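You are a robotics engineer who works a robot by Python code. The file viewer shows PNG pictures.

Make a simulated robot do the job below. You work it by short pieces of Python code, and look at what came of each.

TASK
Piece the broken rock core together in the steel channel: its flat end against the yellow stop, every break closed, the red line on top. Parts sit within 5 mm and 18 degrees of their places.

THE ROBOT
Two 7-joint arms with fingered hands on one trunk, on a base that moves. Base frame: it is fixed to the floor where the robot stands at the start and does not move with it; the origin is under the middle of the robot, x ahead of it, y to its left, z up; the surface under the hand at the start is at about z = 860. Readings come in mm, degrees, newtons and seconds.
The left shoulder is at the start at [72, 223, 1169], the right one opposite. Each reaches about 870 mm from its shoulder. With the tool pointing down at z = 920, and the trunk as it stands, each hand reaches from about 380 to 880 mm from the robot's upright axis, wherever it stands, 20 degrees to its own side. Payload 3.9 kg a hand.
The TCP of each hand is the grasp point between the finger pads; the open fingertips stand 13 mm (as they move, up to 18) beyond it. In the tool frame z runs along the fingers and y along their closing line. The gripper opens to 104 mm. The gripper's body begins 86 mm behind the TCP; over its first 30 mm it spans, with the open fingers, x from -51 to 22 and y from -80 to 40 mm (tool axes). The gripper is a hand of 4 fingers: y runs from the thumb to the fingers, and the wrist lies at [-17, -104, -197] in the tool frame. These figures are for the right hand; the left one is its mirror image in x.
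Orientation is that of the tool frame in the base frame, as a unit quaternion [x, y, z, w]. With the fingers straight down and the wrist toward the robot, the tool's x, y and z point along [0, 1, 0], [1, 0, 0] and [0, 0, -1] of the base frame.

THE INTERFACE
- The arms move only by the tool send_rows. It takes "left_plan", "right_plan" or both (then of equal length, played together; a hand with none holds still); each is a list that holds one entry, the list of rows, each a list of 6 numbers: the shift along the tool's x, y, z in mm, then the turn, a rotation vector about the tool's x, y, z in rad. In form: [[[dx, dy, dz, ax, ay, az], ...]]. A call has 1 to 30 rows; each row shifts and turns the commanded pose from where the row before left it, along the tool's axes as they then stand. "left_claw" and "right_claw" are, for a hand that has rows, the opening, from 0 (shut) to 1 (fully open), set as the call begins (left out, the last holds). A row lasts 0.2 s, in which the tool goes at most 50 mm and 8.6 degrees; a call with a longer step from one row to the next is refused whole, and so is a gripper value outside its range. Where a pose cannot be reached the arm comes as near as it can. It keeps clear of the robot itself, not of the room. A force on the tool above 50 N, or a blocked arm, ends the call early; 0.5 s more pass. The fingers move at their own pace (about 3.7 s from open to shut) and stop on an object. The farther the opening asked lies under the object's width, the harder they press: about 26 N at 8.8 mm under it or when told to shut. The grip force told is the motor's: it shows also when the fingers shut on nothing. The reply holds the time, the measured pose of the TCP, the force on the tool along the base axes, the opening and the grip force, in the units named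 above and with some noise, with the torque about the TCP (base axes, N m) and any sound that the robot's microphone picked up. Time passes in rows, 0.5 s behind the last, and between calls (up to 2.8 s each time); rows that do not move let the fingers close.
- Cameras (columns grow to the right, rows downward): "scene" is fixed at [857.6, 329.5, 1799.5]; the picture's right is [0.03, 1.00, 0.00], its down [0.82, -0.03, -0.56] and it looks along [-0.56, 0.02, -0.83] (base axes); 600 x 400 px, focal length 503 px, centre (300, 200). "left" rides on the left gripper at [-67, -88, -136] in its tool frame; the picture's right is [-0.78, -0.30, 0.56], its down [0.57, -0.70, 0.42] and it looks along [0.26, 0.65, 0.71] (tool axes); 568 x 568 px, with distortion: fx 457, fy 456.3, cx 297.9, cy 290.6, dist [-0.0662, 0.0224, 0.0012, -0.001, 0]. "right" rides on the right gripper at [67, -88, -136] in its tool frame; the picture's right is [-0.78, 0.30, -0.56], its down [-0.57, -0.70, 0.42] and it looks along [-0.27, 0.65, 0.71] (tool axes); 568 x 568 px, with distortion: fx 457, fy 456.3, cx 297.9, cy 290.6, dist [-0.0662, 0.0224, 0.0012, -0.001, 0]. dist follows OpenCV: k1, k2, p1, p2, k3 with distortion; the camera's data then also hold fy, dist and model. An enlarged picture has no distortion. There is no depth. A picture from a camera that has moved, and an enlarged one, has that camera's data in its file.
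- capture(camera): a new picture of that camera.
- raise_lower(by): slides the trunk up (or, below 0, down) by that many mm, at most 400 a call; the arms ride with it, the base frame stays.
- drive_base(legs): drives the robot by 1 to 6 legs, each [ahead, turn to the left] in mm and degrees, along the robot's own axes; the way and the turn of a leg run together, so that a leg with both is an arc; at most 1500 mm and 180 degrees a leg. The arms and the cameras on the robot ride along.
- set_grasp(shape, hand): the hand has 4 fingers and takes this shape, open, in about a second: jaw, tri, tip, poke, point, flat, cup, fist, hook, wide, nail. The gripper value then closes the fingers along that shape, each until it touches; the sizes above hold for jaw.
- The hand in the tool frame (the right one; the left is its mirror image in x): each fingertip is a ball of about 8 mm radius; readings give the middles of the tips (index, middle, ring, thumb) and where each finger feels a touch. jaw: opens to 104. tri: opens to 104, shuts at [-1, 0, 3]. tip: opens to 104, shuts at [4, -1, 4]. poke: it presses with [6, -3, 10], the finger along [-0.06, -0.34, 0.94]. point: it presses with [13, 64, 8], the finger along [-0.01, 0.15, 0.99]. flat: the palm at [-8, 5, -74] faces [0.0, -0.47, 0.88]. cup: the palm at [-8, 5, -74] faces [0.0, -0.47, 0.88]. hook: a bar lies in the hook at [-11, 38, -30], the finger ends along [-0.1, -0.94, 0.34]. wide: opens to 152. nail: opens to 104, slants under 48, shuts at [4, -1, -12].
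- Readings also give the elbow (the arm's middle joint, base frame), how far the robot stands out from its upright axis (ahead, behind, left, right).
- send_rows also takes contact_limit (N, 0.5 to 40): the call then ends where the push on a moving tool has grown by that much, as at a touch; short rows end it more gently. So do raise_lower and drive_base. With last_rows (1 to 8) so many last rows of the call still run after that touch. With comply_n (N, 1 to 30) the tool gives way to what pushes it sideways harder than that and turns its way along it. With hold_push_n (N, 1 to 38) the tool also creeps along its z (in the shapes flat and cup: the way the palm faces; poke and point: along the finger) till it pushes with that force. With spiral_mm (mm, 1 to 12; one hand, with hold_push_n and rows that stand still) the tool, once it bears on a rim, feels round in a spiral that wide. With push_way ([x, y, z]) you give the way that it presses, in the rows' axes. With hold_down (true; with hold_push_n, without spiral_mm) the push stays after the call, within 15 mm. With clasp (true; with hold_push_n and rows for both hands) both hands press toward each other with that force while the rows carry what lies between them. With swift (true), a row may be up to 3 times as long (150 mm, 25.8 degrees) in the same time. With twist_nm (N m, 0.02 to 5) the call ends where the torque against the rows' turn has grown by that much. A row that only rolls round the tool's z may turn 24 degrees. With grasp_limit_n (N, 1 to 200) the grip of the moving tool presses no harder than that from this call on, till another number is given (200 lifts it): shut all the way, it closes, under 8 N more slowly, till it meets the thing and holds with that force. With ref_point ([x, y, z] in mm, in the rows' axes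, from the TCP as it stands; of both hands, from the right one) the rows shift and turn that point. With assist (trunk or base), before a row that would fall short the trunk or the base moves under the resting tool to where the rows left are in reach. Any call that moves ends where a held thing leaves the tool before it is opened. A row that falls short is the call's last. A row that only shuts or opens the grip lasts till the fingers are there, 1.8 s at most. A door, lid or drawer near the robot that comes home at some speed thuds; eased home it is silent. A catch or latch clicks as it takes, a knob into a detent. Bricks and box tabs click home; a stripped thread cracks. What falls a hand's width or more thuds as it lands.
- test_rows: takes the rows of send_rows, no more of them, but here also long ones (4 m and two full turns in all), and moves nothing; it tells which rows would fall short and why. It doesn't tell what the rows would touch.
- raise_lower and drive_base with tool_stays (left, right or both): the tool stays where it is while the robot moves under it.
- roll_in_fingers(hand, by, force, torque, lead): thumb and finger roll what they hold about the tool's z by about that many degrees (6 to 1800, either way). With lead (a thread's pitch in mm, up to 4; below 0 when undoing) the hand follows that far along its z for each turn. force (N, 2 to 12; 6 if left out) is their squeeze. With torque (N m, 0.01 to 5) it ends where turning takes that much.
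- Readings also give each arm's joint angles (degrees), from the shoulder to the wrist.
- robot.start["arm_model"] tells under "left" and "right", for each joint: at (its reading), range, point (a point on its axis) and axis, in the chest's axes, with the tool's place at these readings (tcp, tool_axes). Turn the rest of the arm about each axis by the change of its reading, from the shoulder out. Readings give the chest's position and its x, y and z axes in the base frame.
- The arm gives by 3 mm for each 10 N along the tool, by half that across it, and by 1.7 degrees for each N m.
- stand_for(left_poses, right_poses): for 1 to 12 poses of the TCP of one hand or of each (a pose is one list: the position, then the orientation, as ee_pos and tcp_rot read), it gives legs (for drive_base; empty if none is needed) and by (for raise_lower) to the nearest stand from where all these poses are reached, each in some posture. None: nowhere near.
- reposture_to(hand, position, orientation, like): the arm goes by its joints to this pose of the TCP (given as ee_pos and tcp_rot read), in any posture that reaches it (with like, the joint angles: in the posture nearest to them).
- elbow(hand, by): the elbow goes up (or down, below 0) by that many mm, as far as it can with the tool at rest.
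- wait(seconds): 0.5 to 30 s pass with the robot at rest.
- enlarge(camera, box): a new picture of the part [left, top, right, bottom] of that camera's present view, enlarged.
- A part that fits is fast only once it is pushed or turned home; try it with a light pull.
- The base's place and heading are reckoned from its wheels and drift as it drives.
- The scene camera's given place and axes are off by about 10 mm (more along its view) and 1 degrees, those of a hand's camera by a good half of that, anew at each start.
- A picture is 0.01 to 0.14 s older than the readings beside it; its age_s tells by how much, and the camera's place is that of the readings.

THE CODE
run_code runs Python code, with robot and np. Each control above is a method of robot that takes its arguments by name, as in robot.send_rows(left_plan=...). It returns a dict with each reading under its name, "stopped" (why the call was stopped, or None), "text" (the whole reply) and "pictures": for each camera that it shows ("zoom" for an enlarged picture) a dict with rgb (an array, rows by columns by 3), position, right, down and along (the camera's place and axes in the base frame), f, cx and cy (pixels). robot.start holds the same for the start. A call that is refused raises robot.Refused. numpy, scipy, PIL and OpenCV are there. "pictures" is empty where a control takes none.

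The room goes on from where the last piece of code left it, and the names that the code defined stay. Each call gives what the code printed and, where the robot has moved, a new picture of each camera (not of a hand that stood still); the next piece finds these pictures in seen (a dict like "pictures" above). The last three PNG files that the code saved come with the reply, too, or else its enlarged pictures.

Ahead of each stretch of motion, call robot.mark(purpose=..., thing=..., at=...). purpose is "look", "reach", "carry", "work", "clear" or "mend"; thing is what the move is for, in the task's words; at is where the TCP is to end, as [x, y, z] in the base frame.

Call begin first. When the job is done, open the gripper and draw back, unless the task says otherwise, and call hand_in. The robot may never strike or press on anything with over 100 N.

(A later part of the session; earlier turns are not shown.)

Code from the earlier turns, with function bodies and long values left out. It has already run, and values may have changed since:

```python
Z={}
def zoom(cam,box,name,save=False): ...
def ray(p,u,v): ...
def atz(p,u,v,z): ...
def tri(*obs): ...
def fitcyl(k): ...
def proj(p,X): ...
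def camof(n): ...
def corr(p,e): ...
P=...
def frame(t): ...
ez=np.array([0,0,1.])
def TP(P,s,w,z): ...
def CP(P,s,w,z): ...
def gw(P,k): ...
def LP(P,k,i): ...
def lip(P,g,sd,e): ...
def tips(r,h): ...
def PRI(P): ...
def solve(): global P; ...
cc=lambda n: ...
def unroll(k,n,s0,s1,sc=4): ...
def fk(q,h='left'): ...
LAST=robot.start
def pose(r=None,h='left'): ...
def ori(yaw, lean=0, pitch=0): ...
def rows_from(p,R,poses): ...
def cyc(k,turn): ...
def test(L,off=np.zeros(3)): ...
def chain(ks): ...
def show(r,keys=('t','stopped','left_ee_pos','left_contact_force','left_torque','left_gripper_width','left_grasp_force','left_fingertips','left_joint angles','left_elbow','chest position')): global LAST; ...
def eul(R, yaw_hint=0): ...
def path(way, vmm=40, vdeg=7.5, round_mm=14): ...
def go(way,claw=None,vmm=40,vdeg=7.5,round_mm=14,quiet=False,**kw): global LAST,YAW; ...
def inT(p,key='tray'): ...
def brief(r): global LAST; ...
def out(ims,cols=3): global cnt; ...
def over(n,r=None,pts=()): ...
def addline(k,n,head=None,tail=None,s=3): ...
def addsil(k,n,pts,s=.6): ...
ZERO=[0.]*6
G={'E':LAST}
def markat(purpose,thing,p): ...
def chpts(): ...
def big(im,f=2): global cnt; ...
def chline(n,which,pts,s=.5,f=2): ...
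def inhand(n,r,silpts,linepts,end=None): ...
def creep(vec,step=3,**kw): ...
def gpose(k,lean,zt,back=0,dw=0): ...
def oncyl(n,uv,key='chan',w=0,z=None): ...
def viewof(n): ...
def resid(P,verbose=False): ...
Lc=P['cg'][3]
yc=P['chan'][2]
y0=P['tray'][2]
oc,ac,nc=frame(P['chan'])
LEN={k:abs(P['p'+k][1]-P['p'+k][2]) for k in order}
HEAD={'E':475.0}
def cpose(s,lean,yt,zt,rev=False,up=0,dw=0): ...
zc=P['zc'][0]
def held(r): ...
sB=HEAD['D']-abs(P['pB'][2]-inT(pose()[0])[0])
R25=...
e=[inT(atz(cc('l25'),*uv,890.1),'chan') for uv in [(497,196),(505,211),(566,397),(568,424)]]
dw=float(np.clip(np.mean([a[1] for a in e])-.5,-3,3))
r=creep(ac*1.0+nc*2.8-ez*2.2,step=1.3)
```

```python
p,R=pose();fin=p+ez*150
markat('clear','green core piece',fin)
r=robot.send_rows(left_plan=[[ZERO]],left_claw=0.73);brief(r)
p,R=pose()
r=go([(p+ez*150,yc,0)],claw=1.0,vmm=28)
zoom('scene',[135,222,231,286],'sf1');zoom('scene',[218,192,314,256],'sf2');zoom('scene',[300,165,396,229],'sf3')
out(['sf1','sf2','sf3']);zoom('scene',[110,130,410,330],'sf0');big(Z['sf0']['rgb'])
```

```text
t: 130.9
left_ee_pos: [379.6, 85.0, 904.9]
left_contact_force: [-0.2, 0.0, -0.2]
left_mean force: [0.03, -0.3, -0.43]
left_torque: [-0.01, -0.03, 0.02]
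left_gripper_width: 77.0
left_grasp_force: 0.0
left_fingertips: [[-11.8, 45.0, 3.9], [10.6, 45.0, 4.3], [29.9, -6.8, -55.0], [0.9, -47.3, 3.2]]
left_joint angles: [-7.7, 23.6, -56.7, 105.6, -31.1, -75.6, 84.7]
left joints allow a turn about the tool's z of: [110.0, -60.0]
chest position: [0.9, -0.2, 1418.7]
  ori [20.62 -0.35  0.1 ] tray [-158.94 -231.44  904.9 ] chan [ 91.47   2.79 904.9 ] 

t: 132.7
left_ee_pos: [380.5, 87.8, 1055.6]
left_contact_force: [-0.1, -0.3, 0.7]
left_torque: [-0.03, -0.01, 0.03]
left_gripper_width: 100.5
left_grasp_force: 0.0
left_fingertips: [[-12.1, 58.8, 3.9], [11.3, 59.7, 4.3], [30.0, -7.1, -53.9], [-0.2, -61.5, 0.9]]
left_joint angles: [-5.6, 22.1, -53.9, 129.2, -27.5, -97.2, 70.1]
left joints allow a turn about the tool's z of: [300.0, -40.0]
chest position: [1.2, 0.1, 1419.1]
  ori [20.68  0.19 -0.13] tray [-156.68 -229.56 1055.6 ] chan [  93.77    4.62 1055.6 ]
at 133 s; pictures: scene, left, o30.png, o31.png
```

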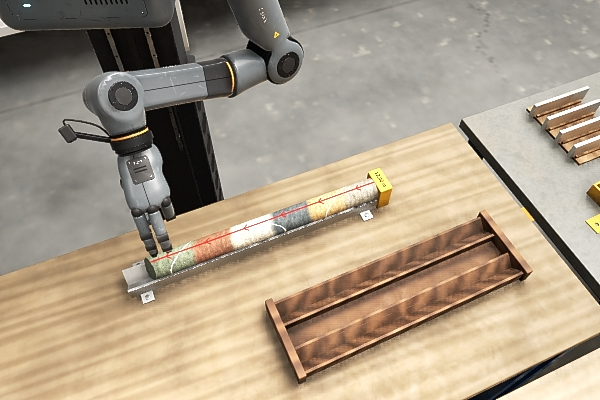

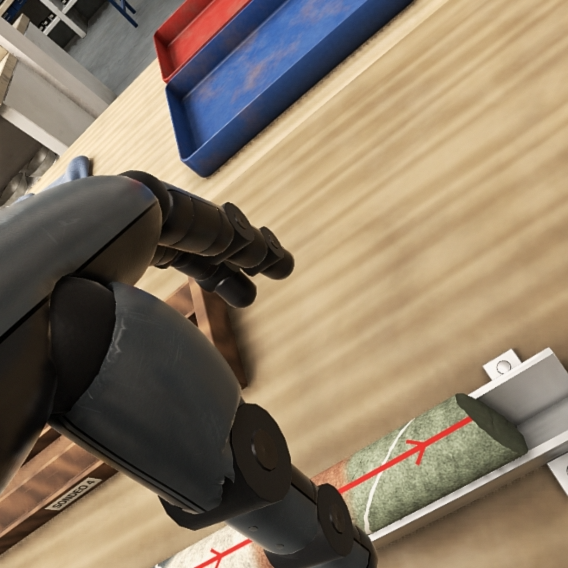

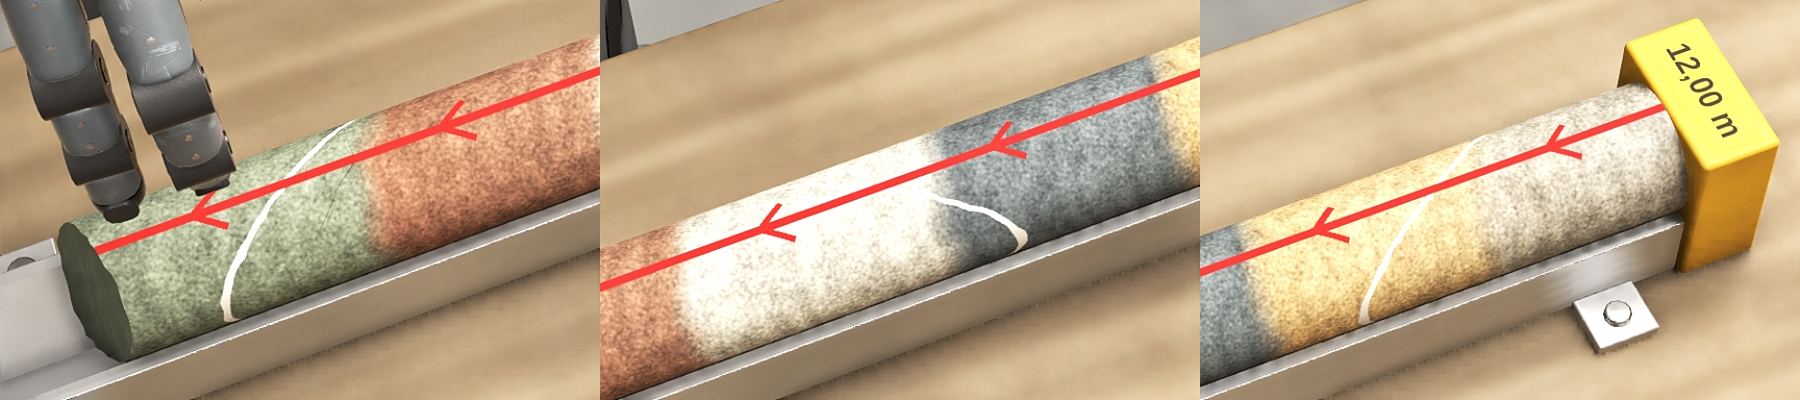

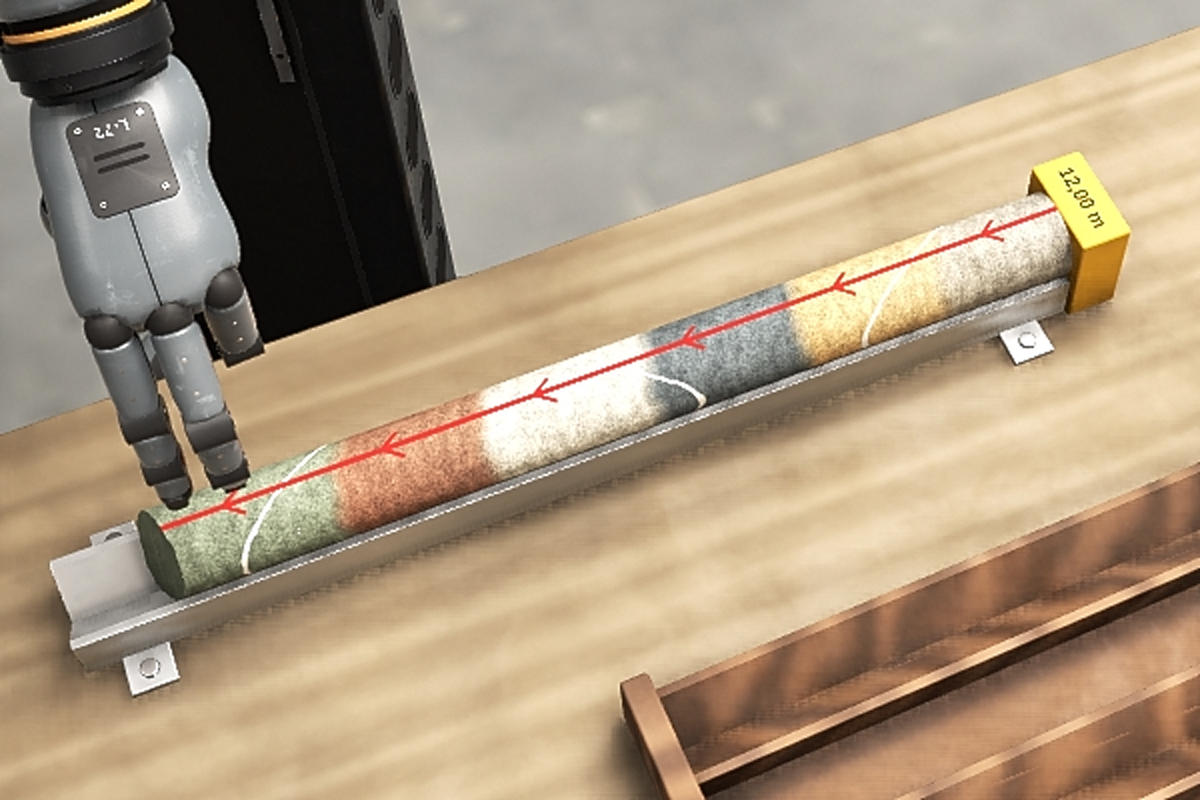

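```python
a=oncyl('sf3',(465,106),z=zc);b=oncyl('sf1',(96,251),z=zc)
print('stop face',Lc,'flat end',a,'far end',b,'length',a[0]-b[0],'sum of pieces',sum(LEN.values()))
for n,uv in [('sf3',(352,146)),('sf3',(118,229)),('sf2',(396,145)),('sf2',(165,228)),('sf1',(446,125)),('sf1',(196,215))]: print(oncyl(n,uv,z=zc))
```

```text
stop face 549.7899811885094 flat end [550.93   0.48] far end [59.42  0.43] length 491.5095940167694 sum of pieces 490.2671891938433
[507.27   0.05]
[419.27  -0.65]
[333.99   0.11]
[253.04   0.37]
[172.76  -0.15]
[91.21  0.26]
at 133 s; pictures: none, as the robot has not moved
```

Request:
hand_in()

```text
Handed in.
```

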